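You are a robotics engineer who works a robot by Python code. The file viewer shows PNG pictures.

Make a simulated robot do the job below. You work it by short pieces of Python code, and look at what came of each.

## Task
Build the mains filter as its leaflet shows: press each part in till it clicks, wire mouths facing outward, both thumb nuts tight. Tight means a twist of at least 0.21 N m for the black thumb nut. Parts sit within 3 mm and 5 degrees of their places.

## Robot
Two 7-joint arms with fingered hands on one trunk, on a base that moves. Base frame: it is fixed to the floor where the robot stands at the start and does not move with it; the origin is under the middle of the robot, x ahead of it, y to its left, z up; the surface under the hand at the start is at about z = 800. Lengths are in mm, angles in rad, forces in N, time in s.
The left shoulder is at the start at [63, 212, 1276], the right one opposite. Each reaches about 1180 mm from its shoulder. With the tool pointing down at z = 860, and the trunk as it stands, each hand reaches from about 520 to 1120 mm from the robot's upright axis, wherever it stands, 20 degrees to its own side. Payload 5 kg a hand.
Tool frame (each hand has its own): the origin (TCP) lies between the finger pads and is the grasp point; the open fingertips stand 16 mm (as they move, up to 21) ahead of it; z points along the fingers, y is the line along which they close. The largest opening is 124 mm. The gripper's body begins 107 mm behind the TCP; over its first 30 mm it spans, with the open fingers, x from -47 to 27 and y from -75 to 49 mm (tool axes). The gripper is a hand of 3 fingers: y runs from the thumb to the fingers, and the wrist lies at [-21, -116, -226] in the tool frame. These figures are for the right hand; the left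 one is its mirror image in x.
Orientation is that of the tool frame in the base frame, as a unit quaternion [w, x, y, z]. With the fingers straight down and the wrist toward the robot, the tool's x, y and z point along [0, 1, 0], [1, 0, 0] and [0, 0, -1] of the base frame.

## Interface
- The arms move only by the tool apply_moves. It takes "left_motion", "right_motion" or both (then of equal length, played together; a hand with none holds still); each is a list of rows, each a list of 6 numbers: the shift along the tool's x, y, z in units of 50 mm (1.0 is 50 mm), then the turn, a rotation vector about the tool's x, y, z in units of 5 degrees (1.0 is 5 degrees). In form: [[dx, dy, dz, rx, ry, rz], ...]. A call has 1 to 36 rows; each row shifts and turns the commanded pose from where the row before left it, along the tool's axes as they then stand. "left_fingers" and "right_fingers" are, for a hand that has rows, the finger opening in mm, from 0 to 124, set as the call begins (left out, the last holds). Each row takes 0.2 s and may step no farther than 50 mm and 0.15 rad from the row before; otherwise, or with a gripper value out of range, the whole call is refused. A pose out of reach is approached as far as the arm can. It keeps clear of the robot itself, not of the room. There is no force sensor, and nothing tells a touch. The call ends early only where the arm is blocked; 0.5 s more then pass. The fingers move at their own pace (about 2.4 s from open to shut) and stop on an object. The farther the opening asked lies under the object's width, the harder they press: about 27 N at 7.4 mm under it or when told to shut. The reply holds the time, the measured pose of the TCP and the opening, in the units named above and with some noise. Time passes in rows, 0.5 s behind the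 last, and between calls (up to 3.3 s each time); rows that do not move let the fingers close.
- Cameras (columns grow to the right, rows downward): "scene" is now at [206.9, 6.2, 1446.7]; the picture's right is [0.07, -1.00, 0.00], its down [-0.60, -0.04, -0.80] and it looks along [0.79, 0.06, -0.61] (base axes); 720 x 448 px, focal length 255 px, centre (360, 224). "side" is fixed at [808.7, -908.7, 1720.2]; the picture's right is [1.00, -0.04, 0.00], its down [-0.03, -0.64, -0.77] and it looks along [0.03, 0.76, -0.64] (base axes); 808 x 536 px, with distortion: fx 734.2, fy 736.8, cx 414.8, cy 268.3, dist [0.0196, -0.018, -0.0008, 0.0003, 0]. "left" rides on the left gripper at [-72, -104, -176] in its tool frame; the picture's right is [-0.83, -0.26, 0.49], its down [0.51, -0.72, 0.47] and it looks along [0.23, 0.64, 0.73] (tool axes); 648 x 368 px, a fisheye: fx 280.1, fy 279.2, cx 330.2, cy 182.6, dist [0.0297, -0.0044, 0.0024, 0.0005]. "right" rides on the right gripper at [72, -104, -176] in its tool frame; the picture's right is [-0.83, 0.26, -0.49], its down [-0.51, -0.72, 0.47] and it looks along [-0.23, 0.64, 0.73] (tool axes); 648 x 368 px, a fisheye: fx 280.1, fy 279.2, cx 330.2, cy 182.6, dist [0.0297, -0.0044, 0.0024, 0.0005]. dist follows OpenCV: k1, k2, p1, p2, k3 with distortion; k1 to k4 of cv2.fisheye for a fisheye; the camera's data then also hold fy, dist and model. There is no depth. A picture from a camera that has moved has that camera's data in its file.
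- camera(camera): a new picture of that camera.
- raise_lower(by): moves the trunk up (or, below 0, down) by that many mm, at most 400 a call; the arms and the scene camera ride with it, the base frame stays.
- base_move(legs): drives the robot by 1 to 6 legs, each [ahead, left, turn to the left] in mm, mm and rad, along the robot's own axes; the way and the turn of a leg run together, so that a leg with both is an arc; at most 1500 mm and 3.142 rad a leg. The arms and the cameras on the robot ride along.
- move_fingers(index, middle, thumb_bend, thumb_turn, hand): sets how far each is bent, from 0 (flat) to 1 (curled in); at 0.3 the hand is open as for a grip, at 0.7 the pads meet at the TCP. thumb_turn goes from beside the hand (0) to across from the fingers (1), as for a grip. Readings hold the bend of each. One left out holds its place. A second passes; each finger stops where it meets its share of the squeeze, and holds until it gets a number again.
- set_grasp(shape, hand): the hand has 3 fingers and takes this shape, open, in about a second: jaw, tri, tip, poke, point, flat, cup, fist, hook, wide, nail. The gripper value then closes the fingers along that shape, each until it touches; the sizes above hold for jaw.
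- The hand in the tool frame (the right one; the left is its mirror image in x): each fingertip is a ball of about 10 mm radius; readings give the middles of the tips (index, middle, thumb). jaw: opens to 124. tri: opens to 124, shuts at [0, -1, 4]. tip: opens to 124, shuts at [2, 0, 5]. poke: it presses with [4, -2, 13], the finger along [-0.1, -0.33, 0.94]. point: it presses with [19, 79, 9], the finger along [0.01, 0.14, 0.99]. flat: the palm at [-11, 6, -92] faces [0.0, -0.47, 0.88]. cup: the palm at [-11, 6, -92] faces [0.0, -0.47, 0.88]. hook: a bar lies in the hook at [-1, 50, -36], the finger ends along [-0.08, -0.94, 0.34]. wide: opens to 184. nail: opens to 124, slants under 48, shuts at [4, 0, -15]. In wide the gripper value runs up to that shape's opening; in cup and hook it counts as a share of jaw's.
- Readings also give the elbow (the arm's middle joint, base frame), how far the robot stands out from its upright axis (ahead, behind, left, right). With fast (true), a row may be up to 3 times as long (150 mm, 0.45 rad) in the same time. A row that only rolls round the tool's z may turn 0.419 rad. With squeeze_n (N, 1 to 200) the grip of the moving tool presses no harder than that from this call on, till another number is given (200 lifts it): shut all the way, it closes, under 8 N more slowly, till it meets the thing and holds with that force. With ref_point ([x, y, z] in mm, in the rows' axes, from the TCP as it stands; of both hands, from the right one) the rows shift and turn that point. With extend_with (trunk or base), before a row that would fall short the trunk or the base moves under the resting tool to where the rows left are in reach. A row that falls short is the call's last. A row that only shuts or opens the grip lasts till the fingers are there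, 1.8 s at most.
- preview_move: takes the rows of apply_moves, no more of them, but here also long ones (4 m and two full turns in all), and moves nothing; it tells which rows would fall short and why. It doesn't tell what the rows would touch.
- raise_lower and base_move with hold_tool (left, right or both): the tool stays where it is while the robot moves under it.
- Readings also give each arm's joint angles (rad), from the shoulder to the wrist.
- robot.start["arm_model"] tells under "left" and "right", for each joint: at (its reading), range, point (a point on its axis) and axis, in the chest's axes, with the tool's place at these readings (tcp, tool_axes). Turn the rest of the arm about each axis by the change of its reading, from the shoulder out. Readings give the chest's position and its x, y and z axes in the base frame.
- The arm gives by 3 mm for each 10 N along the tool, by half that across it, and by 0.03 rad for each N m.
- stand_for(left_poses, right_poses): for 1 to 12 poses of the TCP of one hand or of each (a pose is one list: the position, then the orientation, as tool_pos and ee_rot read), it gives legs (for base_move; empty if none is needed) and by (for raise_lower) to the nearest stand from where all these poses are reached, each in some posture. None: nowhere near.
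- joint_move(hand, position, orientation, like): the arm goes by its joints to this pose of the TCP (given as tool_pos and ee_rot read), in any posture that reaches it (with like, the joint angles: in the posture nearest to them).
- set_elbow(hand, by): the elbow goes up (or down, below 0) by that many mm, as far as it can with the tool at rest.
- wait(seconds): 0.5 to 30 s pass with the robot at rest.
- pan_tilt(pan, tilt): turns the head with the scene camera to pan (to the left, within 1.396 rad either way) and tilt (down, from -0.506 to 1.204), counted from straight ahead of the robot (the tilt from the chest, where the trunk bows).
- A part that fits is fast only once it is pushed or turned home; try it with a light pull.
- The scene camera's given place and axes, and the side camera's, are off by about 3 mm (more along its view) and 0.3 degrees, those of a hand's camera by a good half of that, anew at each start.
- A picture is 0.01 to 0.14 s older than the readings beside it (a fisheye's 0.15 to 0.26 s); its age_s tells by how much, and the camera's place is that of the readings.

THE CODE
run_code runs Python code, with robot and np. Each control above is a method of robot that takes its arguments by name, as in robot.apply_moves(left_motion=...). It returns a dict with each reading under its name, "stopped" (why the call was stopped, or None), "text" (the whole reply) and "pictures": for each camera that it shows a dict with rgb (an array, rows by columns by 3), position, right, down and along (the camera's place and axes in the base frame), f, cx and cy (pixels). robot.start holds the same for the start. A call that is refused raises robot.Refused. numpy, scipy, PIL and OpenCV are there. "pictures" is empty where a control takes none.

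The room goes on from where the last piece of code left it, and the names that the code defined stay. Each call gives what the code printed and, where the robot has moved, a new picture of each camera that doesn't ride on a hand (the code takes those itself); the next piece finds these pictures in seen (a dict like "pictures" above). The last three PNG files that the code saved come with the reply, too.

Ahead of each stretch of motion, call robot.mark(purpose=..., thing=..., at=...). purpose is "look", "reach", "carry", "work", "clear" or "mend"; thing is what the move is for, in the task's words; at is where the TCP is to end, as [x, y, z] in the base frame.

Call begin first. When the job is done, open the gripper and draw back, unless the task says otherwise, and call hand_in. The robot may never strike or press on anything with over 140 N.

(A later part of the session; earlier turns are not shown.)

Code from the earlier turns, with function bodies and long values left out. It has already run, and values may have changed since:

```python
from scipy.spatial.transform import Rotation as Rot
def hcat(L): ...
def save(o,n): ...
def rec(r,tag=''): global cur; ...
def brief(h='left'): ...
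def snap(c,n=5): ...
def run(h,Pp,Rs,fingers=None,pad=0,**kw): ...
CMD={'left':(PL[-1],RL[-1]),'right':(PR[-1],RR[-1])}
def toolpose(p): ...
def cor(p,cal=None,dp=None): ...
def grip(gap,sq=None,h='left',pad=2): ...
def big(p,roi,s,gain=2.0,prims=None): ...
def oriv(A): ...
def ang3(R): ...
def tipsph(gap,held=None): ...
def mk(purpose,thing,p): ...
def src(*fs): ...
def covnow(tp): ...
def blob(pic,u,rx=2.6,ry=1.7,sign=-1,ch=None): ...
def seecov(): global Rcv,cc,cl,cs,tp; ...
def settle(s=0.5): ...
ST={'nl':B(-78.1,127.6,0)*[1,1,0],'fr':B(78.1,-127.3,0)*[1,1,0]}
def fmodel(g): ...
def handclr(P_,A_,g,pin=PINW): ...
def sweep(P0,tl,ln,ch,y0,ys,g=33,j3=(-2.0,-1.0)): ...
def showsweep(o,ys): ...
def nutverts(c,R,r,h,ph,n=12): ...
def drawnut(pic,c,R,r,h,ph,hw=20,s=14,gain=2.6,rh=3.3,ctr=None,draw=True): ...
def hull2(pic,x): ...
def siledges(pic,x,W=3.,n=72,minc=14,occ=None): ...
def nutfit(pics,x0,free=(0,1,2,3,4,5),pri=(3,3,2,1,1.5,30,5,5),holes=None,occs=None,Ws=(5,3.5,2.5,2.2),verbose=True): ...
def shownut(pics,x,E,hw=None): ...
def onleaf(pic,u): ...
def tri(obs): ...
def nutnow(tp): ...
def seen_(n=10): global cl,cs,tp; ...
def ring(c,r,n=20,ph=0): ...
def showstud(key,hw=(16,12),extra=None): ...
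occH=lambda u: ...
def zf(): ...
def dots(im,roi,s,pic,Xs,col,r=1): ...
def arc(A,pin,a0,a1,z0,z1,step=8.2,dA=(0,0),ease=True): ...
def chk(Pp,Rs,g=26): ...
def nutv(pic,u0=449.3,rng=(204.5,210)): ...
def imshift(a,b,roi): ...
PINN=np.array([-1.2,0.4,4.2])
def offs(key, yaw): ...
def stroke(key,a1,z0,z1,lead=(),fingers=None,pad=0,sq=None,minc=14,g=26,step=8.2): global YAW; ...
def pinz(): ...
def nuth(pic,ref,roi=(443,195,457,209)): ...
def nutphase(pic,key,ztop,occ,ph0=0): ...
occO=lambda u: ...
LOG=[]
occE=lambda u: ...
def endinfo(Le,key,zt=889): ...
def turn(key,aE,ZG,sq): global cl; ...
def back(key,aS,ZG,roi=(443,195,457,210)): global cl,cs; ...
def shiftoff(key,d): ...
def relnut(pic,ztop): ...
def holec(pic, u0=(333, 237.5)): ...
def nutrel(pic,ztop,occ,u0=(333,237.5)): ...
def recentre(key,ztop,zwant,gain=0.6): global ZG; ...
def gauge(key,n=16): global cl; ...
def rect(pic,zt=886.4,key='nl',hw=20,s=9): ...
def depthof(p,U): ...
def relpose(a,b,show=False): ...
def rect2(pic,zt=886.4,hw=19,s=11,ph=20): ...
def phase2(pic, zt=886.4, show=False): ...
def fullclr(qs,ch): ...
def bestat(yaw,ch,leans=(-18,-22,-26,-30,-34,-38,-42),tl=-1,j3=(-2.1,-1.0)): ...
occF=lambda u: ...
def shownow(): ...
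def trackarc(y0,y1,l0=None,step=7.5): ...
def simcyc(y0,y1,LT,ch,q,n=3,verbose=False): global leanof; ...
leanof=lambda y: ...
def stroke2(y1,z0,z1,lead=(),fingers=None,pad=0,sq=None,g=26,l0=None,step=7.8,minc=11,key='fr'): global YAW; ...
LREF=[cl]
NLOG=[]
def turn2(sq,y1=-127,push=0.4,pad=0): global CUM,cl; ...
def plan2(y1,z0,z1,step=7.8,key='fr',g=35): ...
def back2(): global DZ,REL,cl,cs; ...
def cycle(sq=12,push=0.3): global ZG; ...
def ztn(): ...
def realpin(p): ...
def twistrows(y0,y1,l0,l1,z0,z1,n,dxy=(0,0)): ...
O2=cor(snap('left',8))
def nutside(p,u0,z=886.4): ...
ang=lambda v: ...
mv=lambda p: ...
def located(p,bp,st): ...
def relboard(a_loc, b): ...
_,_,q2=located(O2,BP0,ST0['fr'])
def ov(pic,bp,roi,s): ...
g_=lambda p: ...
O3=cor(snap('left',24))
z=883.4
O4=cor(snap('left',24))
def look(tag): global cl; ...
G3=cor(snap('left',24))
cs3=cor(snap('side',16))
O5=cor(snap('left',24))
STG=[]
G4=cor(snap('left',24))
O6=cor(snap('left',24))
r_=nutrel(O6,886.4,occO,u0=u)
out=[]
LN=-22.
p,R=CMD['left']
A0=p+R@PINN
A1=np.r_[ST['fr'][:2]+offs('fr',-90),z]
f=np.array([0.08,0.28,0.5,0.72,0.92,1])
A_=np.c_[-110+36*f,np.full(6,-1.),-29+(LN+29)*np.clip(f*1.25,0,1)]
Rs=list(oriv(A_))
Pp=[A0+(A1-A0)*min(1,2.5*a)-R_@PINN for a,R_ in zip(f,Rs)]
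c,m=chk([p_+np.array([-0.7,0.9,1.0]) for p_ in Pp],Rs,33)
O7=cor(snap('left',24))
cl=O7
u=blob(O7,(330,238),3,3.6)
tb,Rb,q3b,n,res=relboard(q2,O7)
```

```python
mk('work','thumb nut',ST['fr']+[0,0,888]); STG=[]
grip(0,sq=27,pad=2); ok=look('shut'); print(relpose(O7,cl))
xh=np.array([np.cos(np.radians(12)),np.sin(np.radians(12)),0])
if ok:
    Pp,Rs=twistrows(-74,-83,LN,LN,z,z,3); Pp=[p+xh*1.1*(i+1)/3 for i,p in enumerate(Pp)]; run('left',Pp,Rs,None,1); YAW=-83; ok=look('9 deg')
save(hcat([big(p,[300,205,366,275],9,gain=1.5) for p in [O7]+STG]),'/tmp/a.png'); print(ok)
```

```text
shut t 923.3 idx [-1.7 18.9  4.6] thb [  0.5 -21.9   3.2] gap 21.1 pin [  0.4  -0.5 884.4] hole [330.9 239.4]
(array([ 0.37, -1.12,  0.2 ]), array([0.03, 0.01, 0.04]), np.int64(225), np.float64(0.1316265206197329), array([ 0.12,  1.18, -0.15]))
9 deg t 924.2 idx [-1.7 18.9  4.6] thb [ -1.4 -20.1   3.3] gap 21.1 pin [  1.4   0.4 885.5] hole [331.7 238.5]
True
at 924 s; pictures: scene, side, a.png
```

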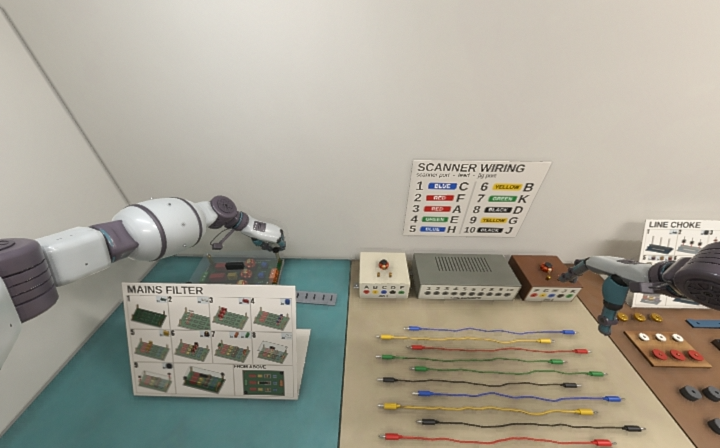

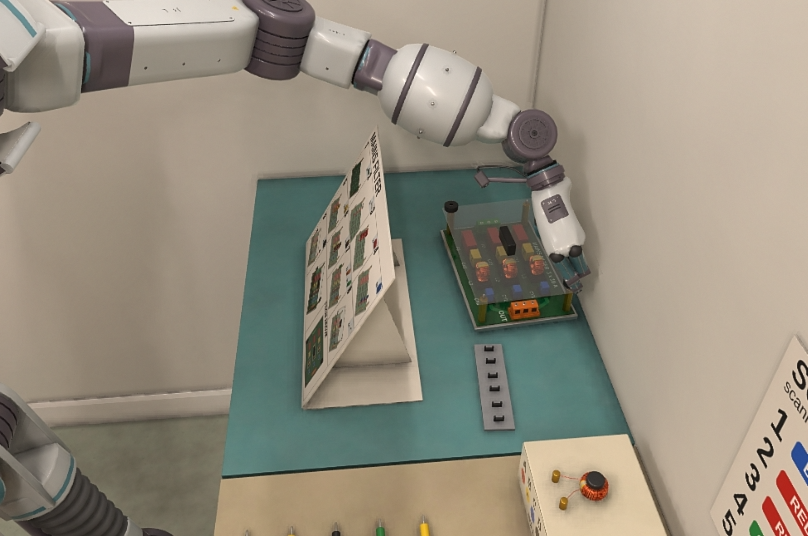

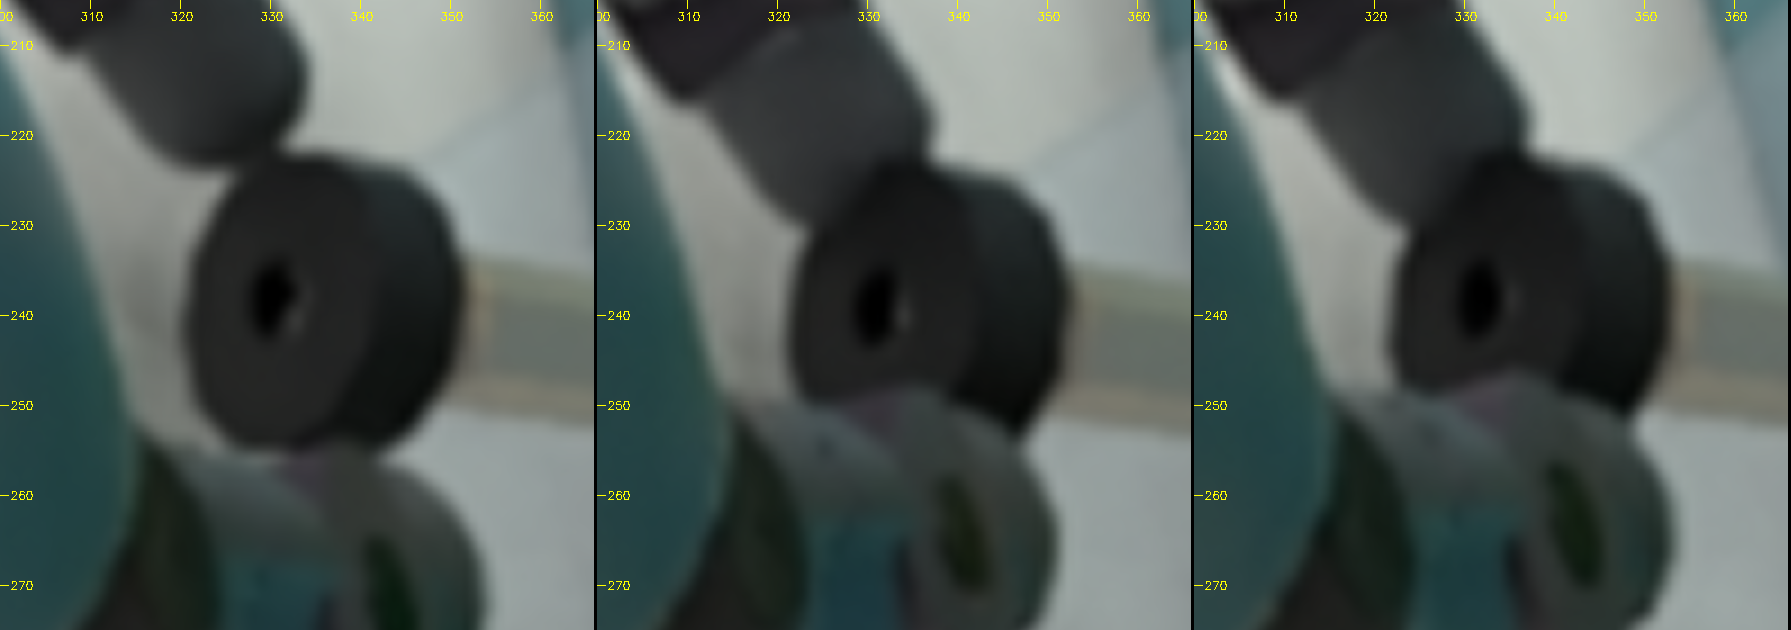

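```python
def thumb(p): return imshift(STG[0],p,(336,251,358,278)).round(2)
print(thumb(STG[1]))
Pp,Rs=twistrows(-83,-91,LN,LN-0.5,z,z,3); Pp=[p+xh*(1.1+0.6*(i+1)/3) for i,p in enumerate(Pp)]; run('left',Pp,Rs,None,3); YAW=-91; ok=look('17 deg'); brief()
print([thumb(p) for p in STG[1:]],[round(nutrel(p,886.4,occE,u0=blob(p,(331,238),2.6,3.6)+[.7,.3])[1],1) for p in STG])
save(hcat([big(p,[300,205,366,275],9,gain=1.5) for p in STG]),'/tmp/a.png'); print(ok)
```

```text
[ 1.91 -1.42]
17 deg t 925.9 idx [-4.2  8.5  2.5] thb [  2.8 -11.6   0.2] gap 16.5 pin [  3.8  -3.5 890.2] hole [327.4 237.7]
t 925.9 stop None | left [1127.8, 32.7, 894.5] gap 16.5 q [ 1.36  0.85 -1.51  1.04  2.25 -0.9  -1.92] E [646.7, 206.2, 1247.0] clr 20 palm/Bwall chest [306.3, -341.5, 1373.1]
Traceback (most recent call last):
  File "code530", line 4, in <module>
    print([thumb(p) for p in STG[1:]],[round(nutrel(p,886.4,occE,u0=blob(p,(331,238),2.6,3.6)+[.7,.3])[1],1) for p in STG])
           ~~~~~^^^
  File "code530", line 1, in thumb
    def thumb(p): return imshift(STG[0],p,(336,251,358,278)).round(2)
                         ~~~~~~~^^^^^^^^^^^^^^^^^^^^^^^^^^^^
  File "code443", line 12, in imshift
    w=np.eye(2,3,dtype=np.float32); cv2.findTransformECC(A,Bm,w,cv2.MOTION_TRANSLATION,(3,100,1e-6),None,1); return w[:,2]
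                                    ~~~~~~~~~~~~~~~~~~~~^^^^^^^^^^^^^^^^^^^^^^^^^^^^^^^^^^^^^^^^^^^^^^^^^^^
cv2.error: OpenCV(4.12.0) /io/opencv/modules/video/src/ecc.cpp:589: error: (-7:Iterations do not converge) The algorithm stopped before its convergence. The correlation is going to be minimized. Images may be uncorrelated or non-overlapped in function 'findTransformECC'
at 926 s; pictures: scene, side
```

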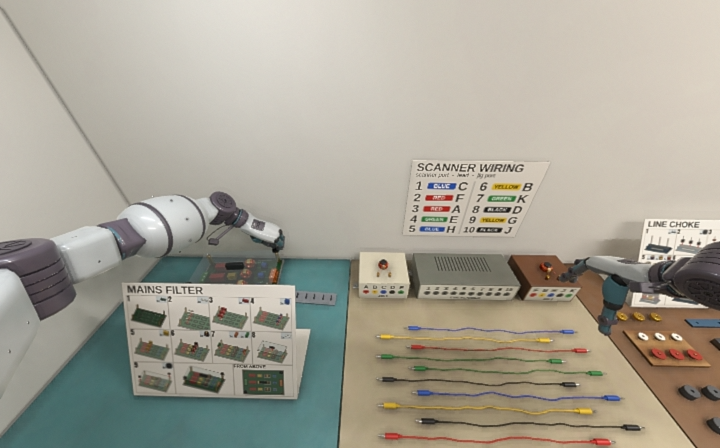

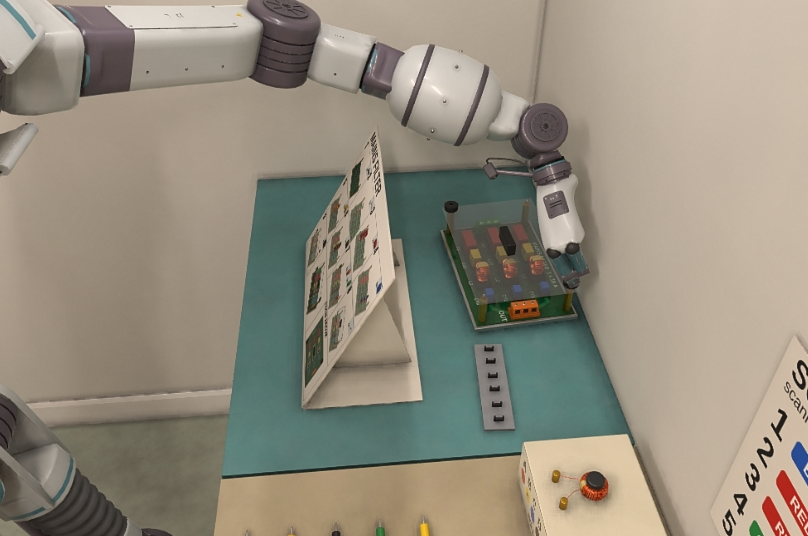

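```python
G5=cor(snap('left',16)); cs5=cor(snap('side',16))
save(hcat([big(p,[290,195,376,285],7,gain=1.6) for p in STG]),'/tmp/a.png')
save(hcat([big(cs3,[540,240,610,325],10,gain=1.3),big(cs5,[540,240,610,325],10,gain=1.3)]),'/tmp/b.png')
print(imshift(cs3,cs5,(495,296,545,322)),nutside(cs5,(451,204)))
t,R=toolpose(G5); T=np.array(cur['left_fingertips'])
for k in (0,2): b=t+R@T[k]; print(b-ST['fr'])
print(CMD['left'][0],t,cur['left_tool_pos'])
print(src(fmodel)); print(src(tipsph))
```

```text
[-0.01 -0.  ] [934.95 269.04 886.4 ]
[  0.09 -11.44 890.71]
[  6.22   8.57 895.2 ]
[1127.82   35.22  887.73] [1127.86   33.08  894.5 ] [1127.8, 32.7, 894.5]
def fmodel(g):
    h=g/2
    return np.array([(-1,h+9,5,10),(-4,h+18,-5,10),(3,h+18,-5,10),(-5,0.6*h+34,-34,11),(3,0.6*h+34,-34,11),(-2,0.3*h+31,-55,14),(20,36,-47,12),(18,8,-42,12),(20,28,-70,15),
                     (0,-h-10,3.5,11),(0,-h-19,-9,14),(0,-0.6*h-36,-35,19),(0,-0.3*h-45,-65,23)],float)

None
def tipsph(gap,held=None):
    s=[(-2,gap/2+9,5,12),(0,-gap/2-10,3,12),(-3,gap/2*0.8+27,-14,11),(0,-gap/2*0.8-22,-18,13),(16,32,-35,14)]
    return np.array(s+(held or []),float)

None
at 926 s; pictures: a.png, b.png
```

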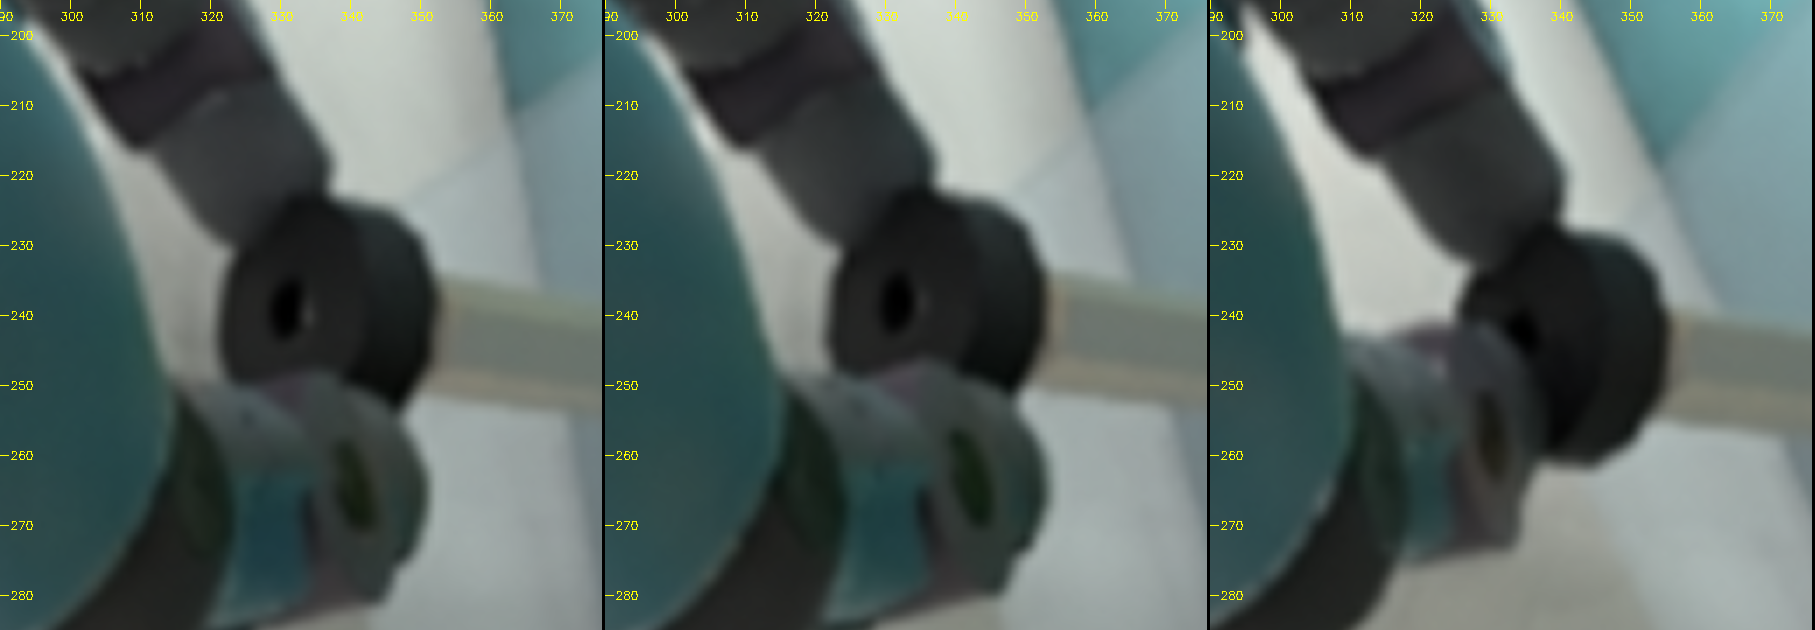

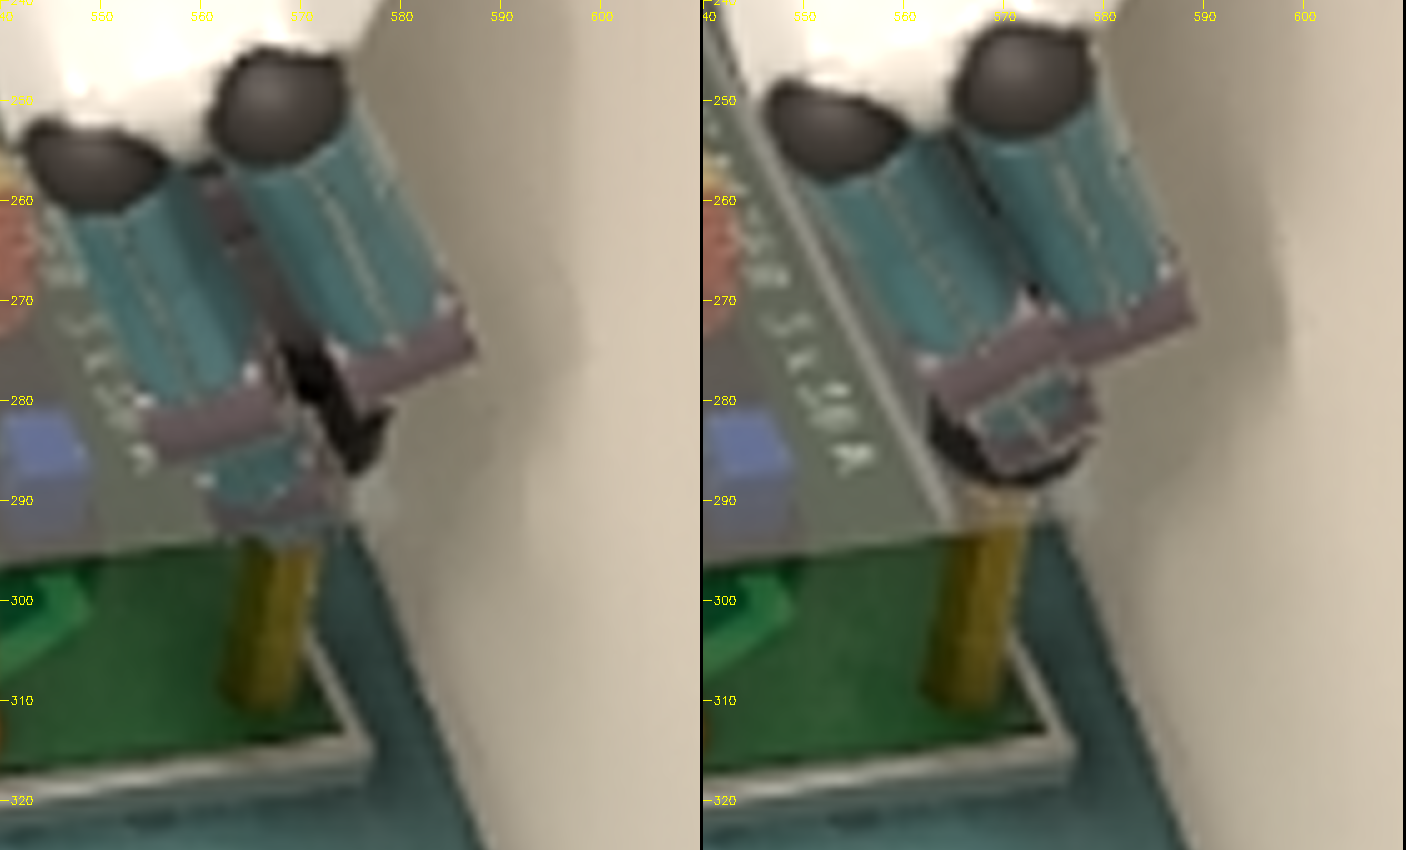

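```python
save(hcat([big(p,[300,205,376,285],9,gain=1.8) for p in (STG[-1],G5)]),'/tmp/a.png')
occP=lambda u:(u[0]<338 and u[1]>239) or (u[0]<342 and u[1]<235)
for p in (STG[-1],G5):
    try:
        r_=nutrel(p,886.4,occP,u0=(335.5,243)); print(r_[:2])
    except Exception as e: print(e)
print([round(nutrel(p,886.4,occE,u0=blob(p,(331,238),2.6,3.6)+[.7,.3])[1],1) for p in STG[:2]])
def tipz(L):
    w=L['left_ee_rot']; R=Rot.from_quat([w[1],w[2],w[3],w[0]]).as_matrix(); T=np.array(L['left_fingertips']); P_=np.array(L['left_tool_pos']); return round((P_+R@T[0])[2],1),round((P_+R@T[2])[2],1)
for i in list(range(27,40))+list(range(88,len(LOG))): print(i,LOG[i]['clock'],tipz(LOG[i]),LOG[i]['left_finger_gap'],end=' | ')
```

```text
(array([ -2.6 ,  -2.91, 890.18]), np.float64(7.375858177905913))
(array([ -2.61,  -2.9 , 890.18]), np.float64(7.448739267665739))
[np.float64(25.3), np.float64(23.1)]
27 664.2 (np.float64(881.9), np.float64(883.0)) 39.3 | 28 666.1 (np.float64(882.4), np.float64(882.5)) 23.2 | 29 667.2 (np.float64(882.2), np.float64(883.1)) 23.0 | 30 668.7 (np.float64(882.2), np.float64(883.0)) 23.0 | 31 670.4 (np.float64(882.0), np.float64(882.7)) 22.6 | 32 672.2 (np.float64(883.4), np.float64(883.2)) 38.3 | 33 674.1 (np.float64(884.5), np.float64(884.6)) 38.3 | 34 677.7 (np.float64(882.6), np.float64(884.9)) 22.4 | 35 679.3 (np.float64(882.6), np.float64(885.0)) 22.0 | 36 681.3 (np.float64(882.0), np.float64(882.2)) 38.5 | 37 682.6 (np.float64(883.5), np.float64(883.6)) 38.5 | 38 686.4 (np.float64(883.4), np.float64(883.9)) 23.3 | 39 688.2 (np.float64(883.9), np.float64(884.1)) 40.8 | 88 872.1 (np.float64(883.4), np.float64(885.2)) 35.3 | 89 876.3 (np.float64(882.4), np.float64(884.6)) 24.3 | 90 880.6 (np.float64(883.1), np.float64(884.7)) 33.9 | 91 884.6 (np.float64(883.8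), np.float64(885.4)) 22.2 | 92 888.8 (np.float64(883.2), np.float64(884.3)) 35.6 | 93 892.9 (np.float64(882.6), np.float64(884.3)) 22.4 | 94 897.1 (np.float64(882.5), np.float64(884.8)) 34.4 | 95 900.2 (np.float64(883.0), np.float64(884.6)) 19.8 | 96 901.9 (np.float64(883.3), np.float64(884.3)) 35.9 | 97 902.8 (np.float64(883.9), np.float64(884.5)) 35.5 | 98 906.3 (np.float64(880.1), np.float64(881.5)) 13.6 | 99 907.5 (np.float64(883.5), np.float64(886.1)) 6.2 | 100 909.4 (np.float64(883.1), np.float64(885.6)) 36.4 | 101 909.9 (np.float64(883.3), np.float64(885.8)) 36.4 | 102 910.8 (np.float64(882.6), np.float64(885.0)) 36.4 | 103 912.3 (np.float64(879.2), np.float64(886.5)) 20.2 | 104 914.0 (np.float64(882.3), np.float64(882.0)) 33.5 | 105 915.5 (np.float64(882.7), np.float64(884.3)) 22.4 | 106 916.7 (np.float64(883.1), np.float64(883.6)) 22.0 | 107 917.9 (np.float64(883.7), np.float64(885.3)) 22.5 | 108 919.8 (np.float64(883.5), np.float64(884.2)) 29.7 | 109 921.7 (np.float64(883.5), np.float64(883.9)) 31.3 | 110 923.3 (np.float64(883.4), np.float64(884.9)) 21.1 | 111 924.2 (np.float64(884.2), np.float64(884.9)) 21.1 | 112 925.9 (np.float64(890.7), np.float64(895.2)) 16.5 |
at 926 s; pictures: a.png
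```

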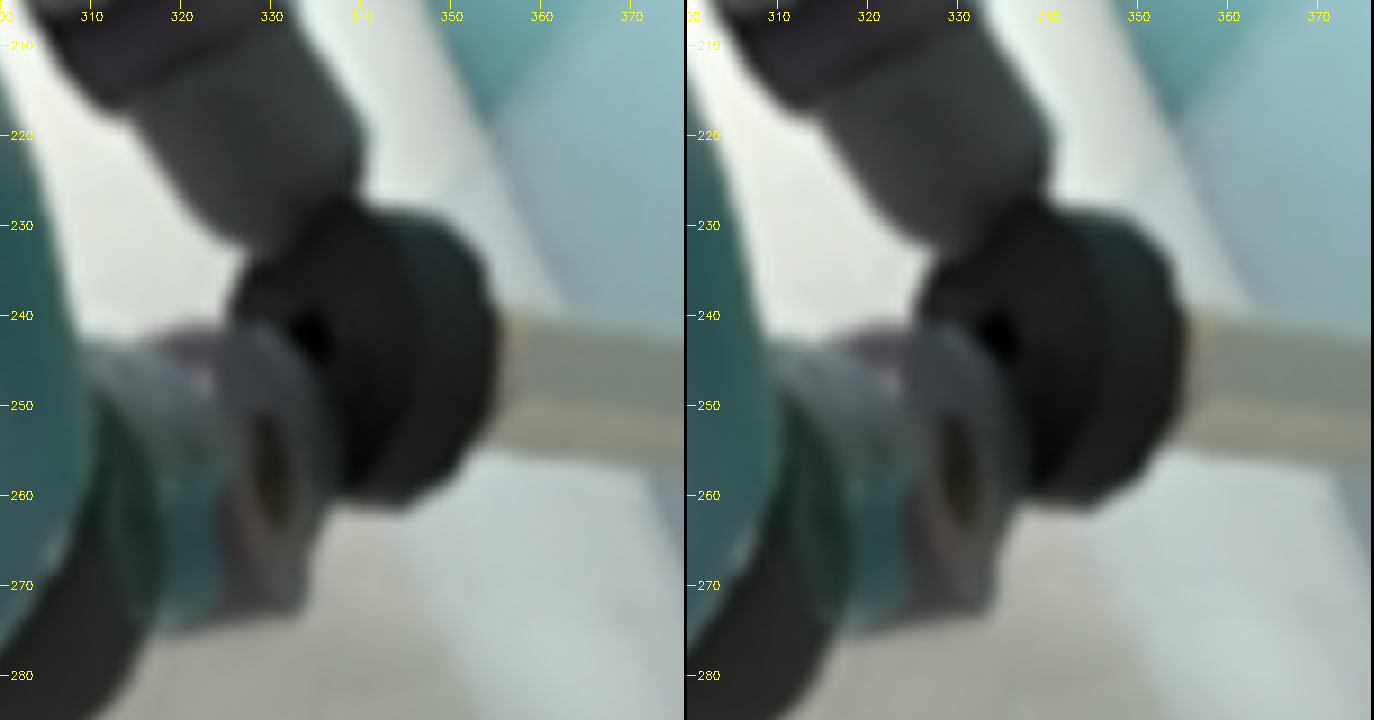

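```python
z=883.4-1.7
p,R=CMD['left']; A0=p+R@PINN; A1=np.r_[ST['fr'][:2]+offs('fr',-90),z]
ys=[-91,-89.5,-87,-85,-84,-84]; zs=[A0[2]+6,A0[2]+7.5,A0[2]+7,A0[2]+4,z+1.2,z]; fs=[0,0.3,0.7,1,1,1]
Rs=list(oriv(np.c_[ys,np.full(6,-1.),np.full(6,-22.3)])); Pp=[np.r_[A0[:2]+(A1-A0)[:2]*a,b]-R_@PINN for a,b,R_ in zip(fs,zs,Rs)]
c,m=chk([p_+np.array([-0.7,0.9,1.0]) for p_ in Pp],Rs,35); assert c>10
mk('mend','thumb nut',ST['fr']+[0,0,886.5]); run('left',Pp,Rs,35,3); YAW=-84; brief()
O8=cor(snap('left',24)); cl=O8; u=blob(O8,(328,238),3,3.6); cs=cor(snap('side',12))
print(u,nutrel(O8,886.4,occO,u0=u)[:2],phase2(O8,886.4),tipz(cur),cur['left_fingertips'],imshift(cs3,cs,(495,296,545,322)))
tb,Rb,q3b,n,res=relboard(q2,O8); print('pin',(tb+Rb@PINN-ST['fr']).round(2),ang3(Rb).round(1),n,round(res,2))
save(hcat([big(O2,[306,212,362,265],14,gain=1.7),big(O8,[306,212,362,265],14,gain=1.7)]),'/tmp/a.png')
```

```text
rows 6 clr 19 pip/Bwall fingers 17 margin 0.62 [ 1.37  0.88 -1.55  1.12  2.21 -0.78 -1.76]
t 928.3 stop None | left [1125.5, 35.5, 887.0] gap 34.8 q [ 1.39  0.88 -1.57  1.13  2.22 -0.77 -1.77] E [638.1, 218.4, 1253.0] clr 19 pip/Bwall chest [308.9, -340.7, 1372.3]
[329.66 238.27] (array([  1.39,  -1.4 , 882.95]), np.float64(7.218974298521903)) (np.float64(7.4), np.float64(0.13), np.float64(0.1)) (np.float64(882.5), np.float64(884.7)) [[-0.4, 27.2, 5.1], [12.5, -4.5, -57.8], [0.3, -29.7, 2.2]] [-0.01 -0.  ]
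pin [  1.78  -0.21 883.08] [-84.4  -0.3 -22.4] 200 0.63
at 928 s; pictures: scene, side, a.png
```

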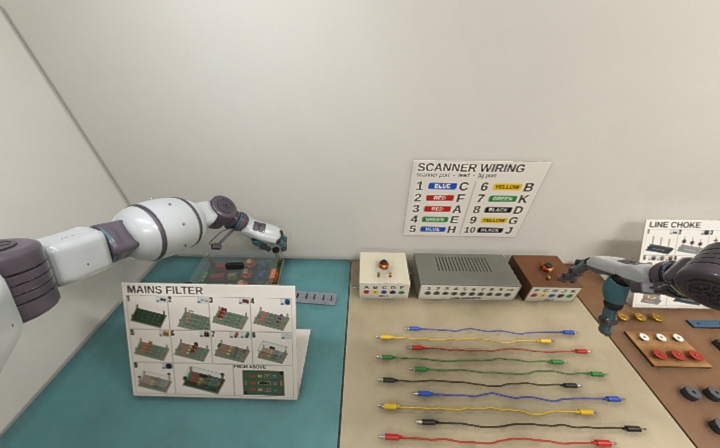

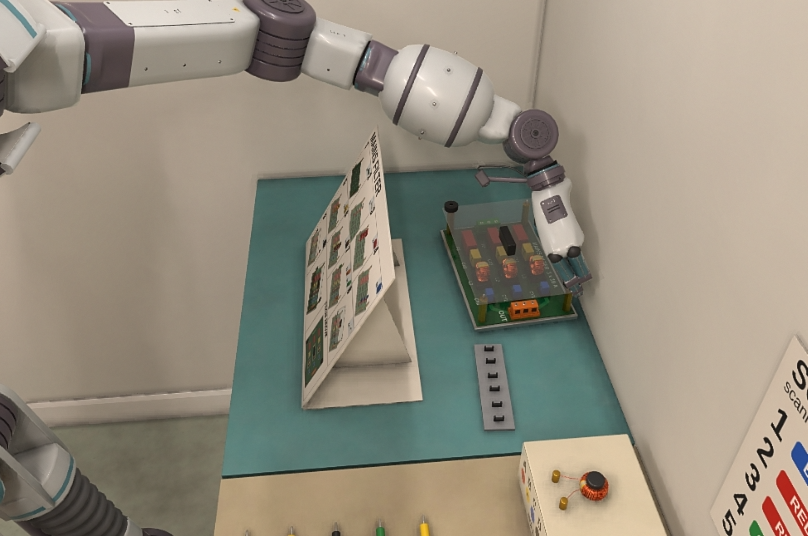

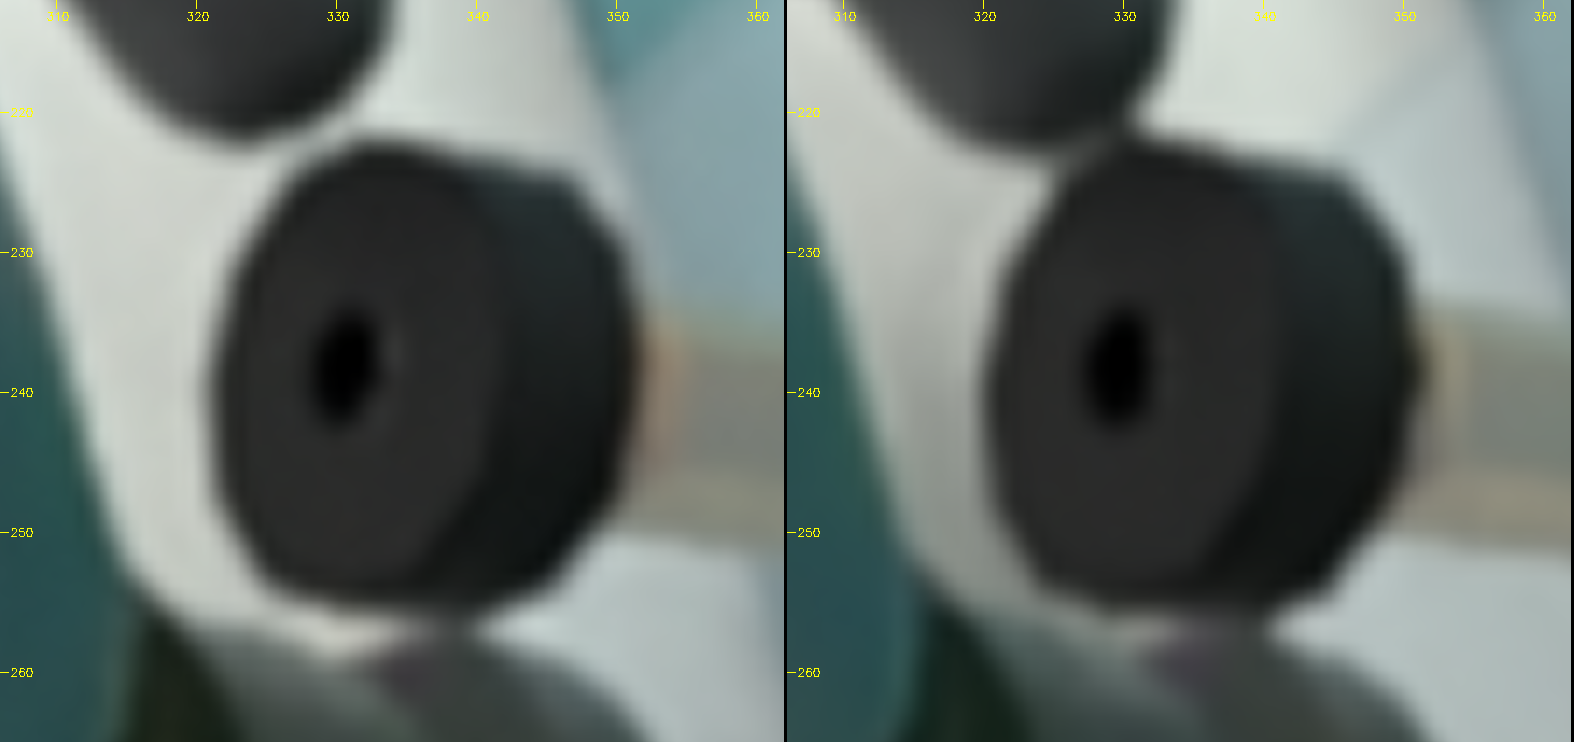

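```python
shiftoff('fr',(-1.1,0.5)); z-=0.4; LN=-23.5
Pp,Rs=twistrows(-84,-68.5,-22.3,LN,z,z,3)
c,m=chk([p_+np.array([-0.7,0.9,1.0]) for p_ in Pp],Rs,31); assert c>9
mk('reach','thumb nut',ST['fr']+[0,0,886.5]); run('left',Pp,Rs,31,2); YAW=-68.5; brief()
O9=cor(snap('left',24)); cl=O9; u=blob(O9,(328,238),3,3.6)
print(u,nutrel(O9,886.4,occO,u0=u)[:2],phase2(O9,886.4),tipz(cur))
save(hcat([big(O7,[306,212,362,265],14,gain=1.7),big(O9,[306,212,362,265],14,gain=1.7)]),'/tmp/a.png')
```

```text
rows 3 clr 12 pip/Bwall fingers 12 margin 0.68 [ 1.46  0.94 -1.73  1.29  2.04 -0.48 -1.34]
t 929.5 stop None | left [1124.0, 36.4, 887.2] gap 31.7 q [ 1.45  0.93 -1.72  1.28  2.05 -0.48 -1.36] E [622.5, 236.2, 1276.8] clr 11 pip/Bwall chest [307.3, -340.9, 1373.1]
[328.41 238.87] (array([ -0.72,  -0.99, 883.76]), np.float64(4.398849576068776)) (np.float64(9.0), np.float64(0.08), np.float64(0.22)) (np.float64(882.5), np.float64(884.2))
at 930 s; pictures: scene, side, a.png
```

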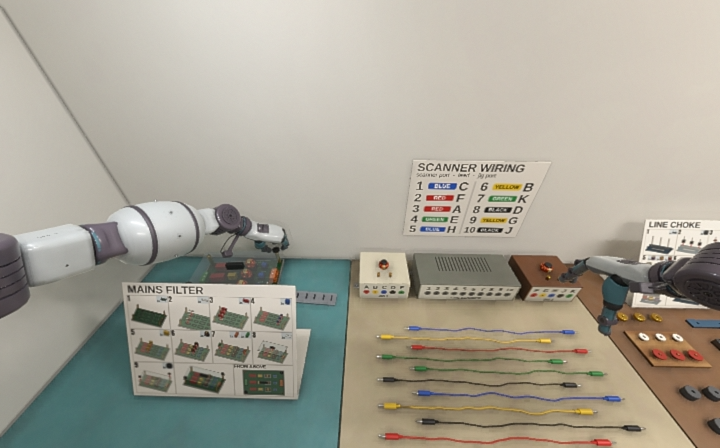

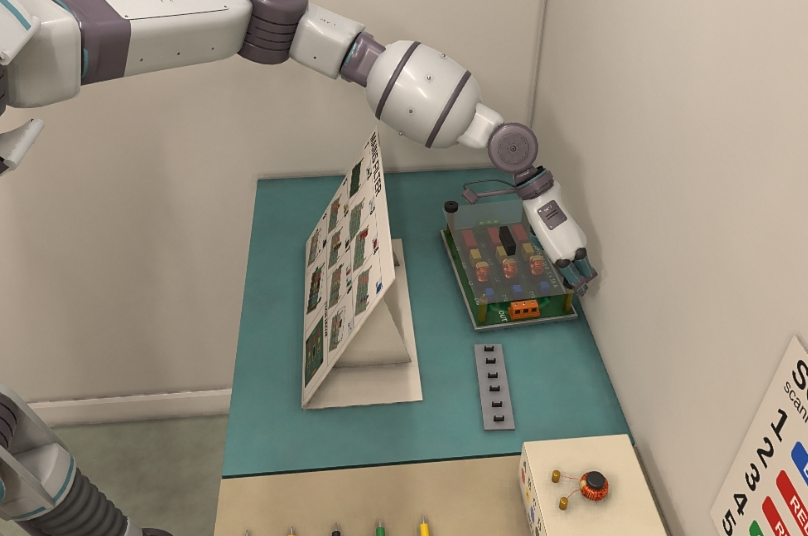

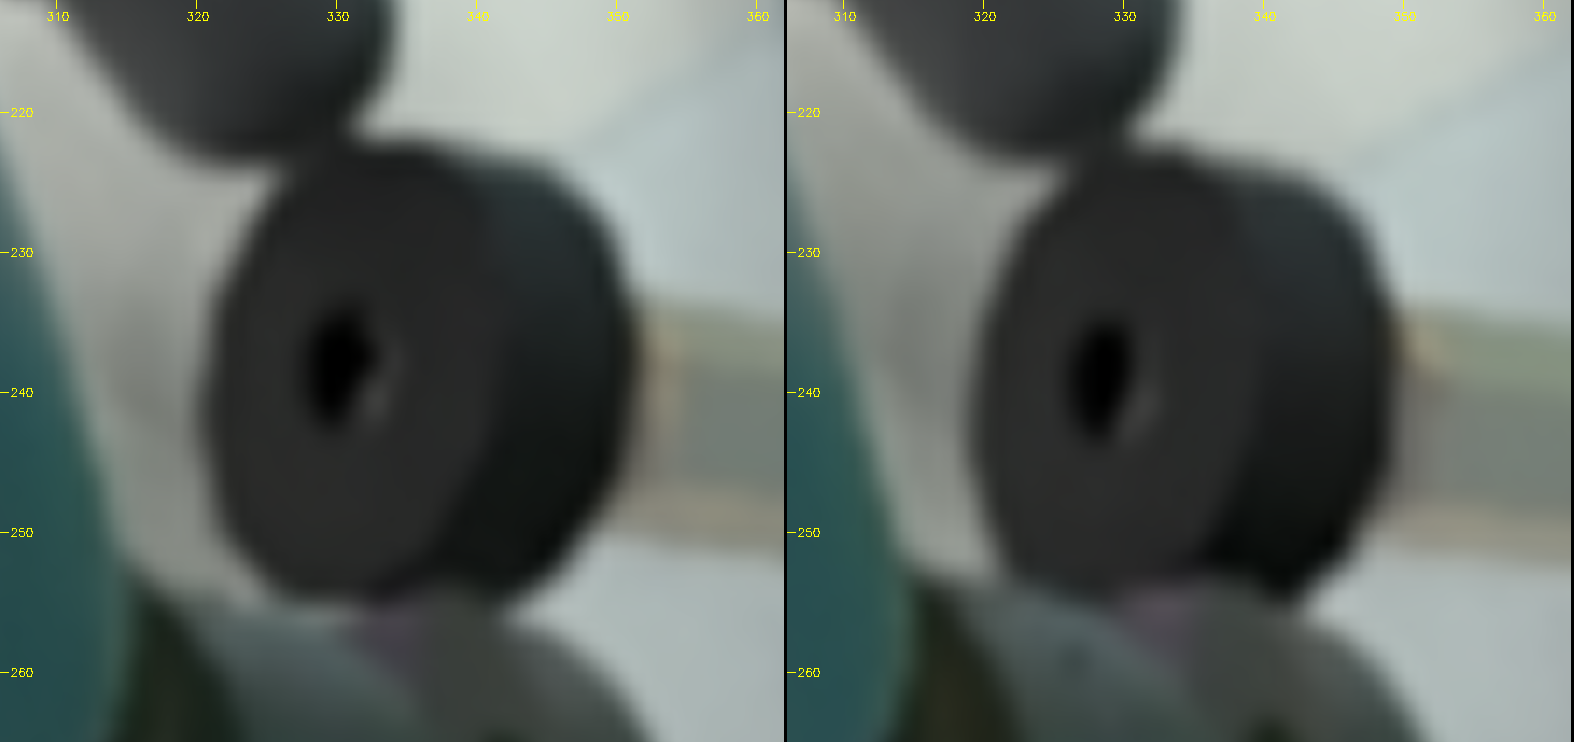

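```python
mk('work','thumb nut',ST['fr']+[0,0,886.5]); STG=[]
grip(0,sq=27,pad=1); ok=look('shut'); print(relpose(O9,cl)[:2],tipz(cur))
xh=np.array([np.cos(np.radians(14)),np.sin(np.radians(14)),0])
if ok:
    Pp,Rs=twistrows(-68.5,-80.5,LN,LN,z,z-0.3,4); Pp=[p+xh*1.0*(i+1)/4 for i,p in enumerate(Pp)]; run('left',Pp,Rs,None,1); YAW=-80.5; ok=look('12 deg'); print(tipz(cur))
    try: print(thumb(STG[1]),[round(nutrel(p,886.4,occE,u0=blob(p,(329,239),2.6,3.6)+[.7,.3])[1],1) for p in STG])
    except Exception as e: print(e)
save(hcat([big(p,[300,205,366,275],9,gain=1.5) for p in [O9]+STG]),'/tmp/a.png'); print(ok)
```

```text
shut t 931.1 idx [-2.  19.6  4.7] thb [  1.  -20.9   2.8] gap 20.3 pin [ -0.7  -0.8 883.7] hole [328.1 238.5]
(array([-0.2 ,  0.52, -0.25]), array([-0.06, -0.04,  0.02])) (np.float64(882.4), np.float64(884.5))
12 deg t 932.5 idx [-2.1 21.3  5.3] thb [ -3.2 -20.1   3.1] gap 21.2 pin [  0.7   0.8 885.1] hole [329.5 236.7]
(np.float64(883.3), np.float64(884.3))
[ 3.62 -3.56] [np.float64(9.1), np.float64(4.9)]
True
at 932 s; pictures: scene, side, a.png
```

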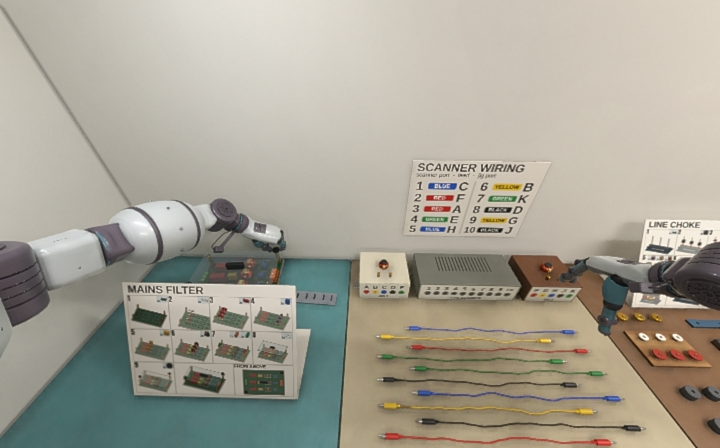

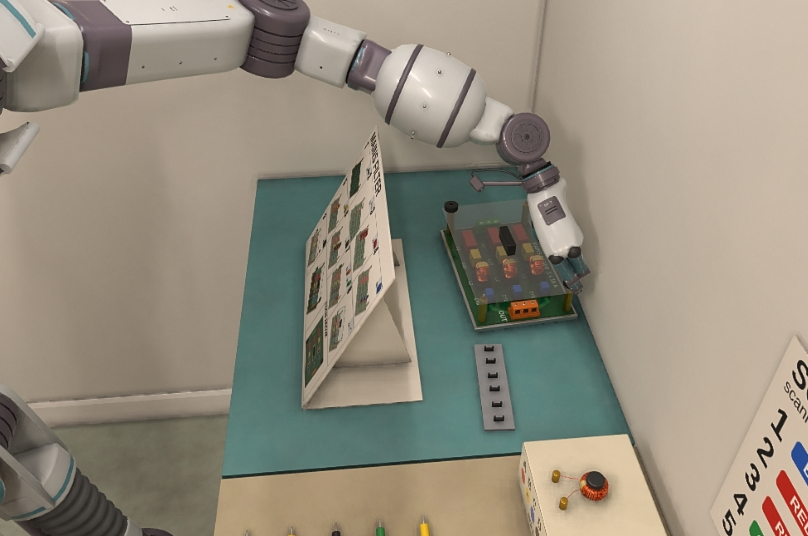

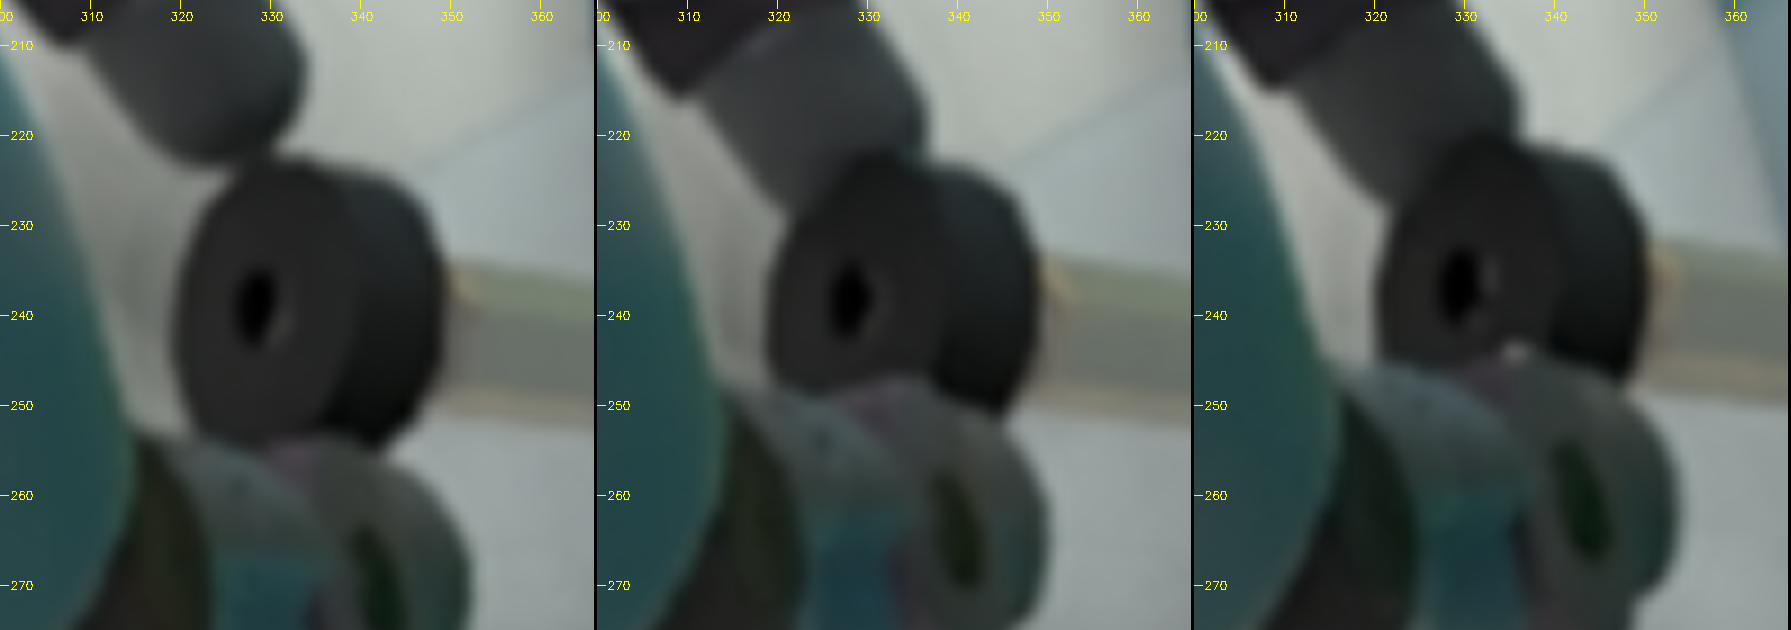

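```python
Pp,Rs=twistrows(-80.5,-86.5,LN,LN,z-0.3,z-1.1,2); Pp=[p+xh*(1.0+0.3*(i+1)/2) for i,p in enumerate(Pp)]; run('left',Pp,Rs,None,3); YAW=-86.5; ok=look('18 deg'); print(tipz(cur))
G6=cor(snap('left',24))
try: print(thumb(STG[-1]),[round(nutrel(p,886.4,occE,u0=blob(p,(329,238),2.6,3.6)+[.7,.3])[1],1) for p in STG])
except Exception as e: print(e)
save(hcat([big(p,[300,205,366,275],9,gain=1.5) for p in STG]),'/tmp/a.png'); print(ok)
```

```text
18 deg t 933.5 idx [-3.5 20.8  4.5] thb [ -1.  -20.1   2.4] gap 21.4 pin [ -1.1   1.5 884.9] hole [327.7 237.7]
(np.float64(881.8), np.float64(884.2))
[ 2.15 -2.62] [np.float64(9.8), np.float64(4.9), np.float64(7.1)]
True
at 934 s; pictures: scene, side, a.png
```

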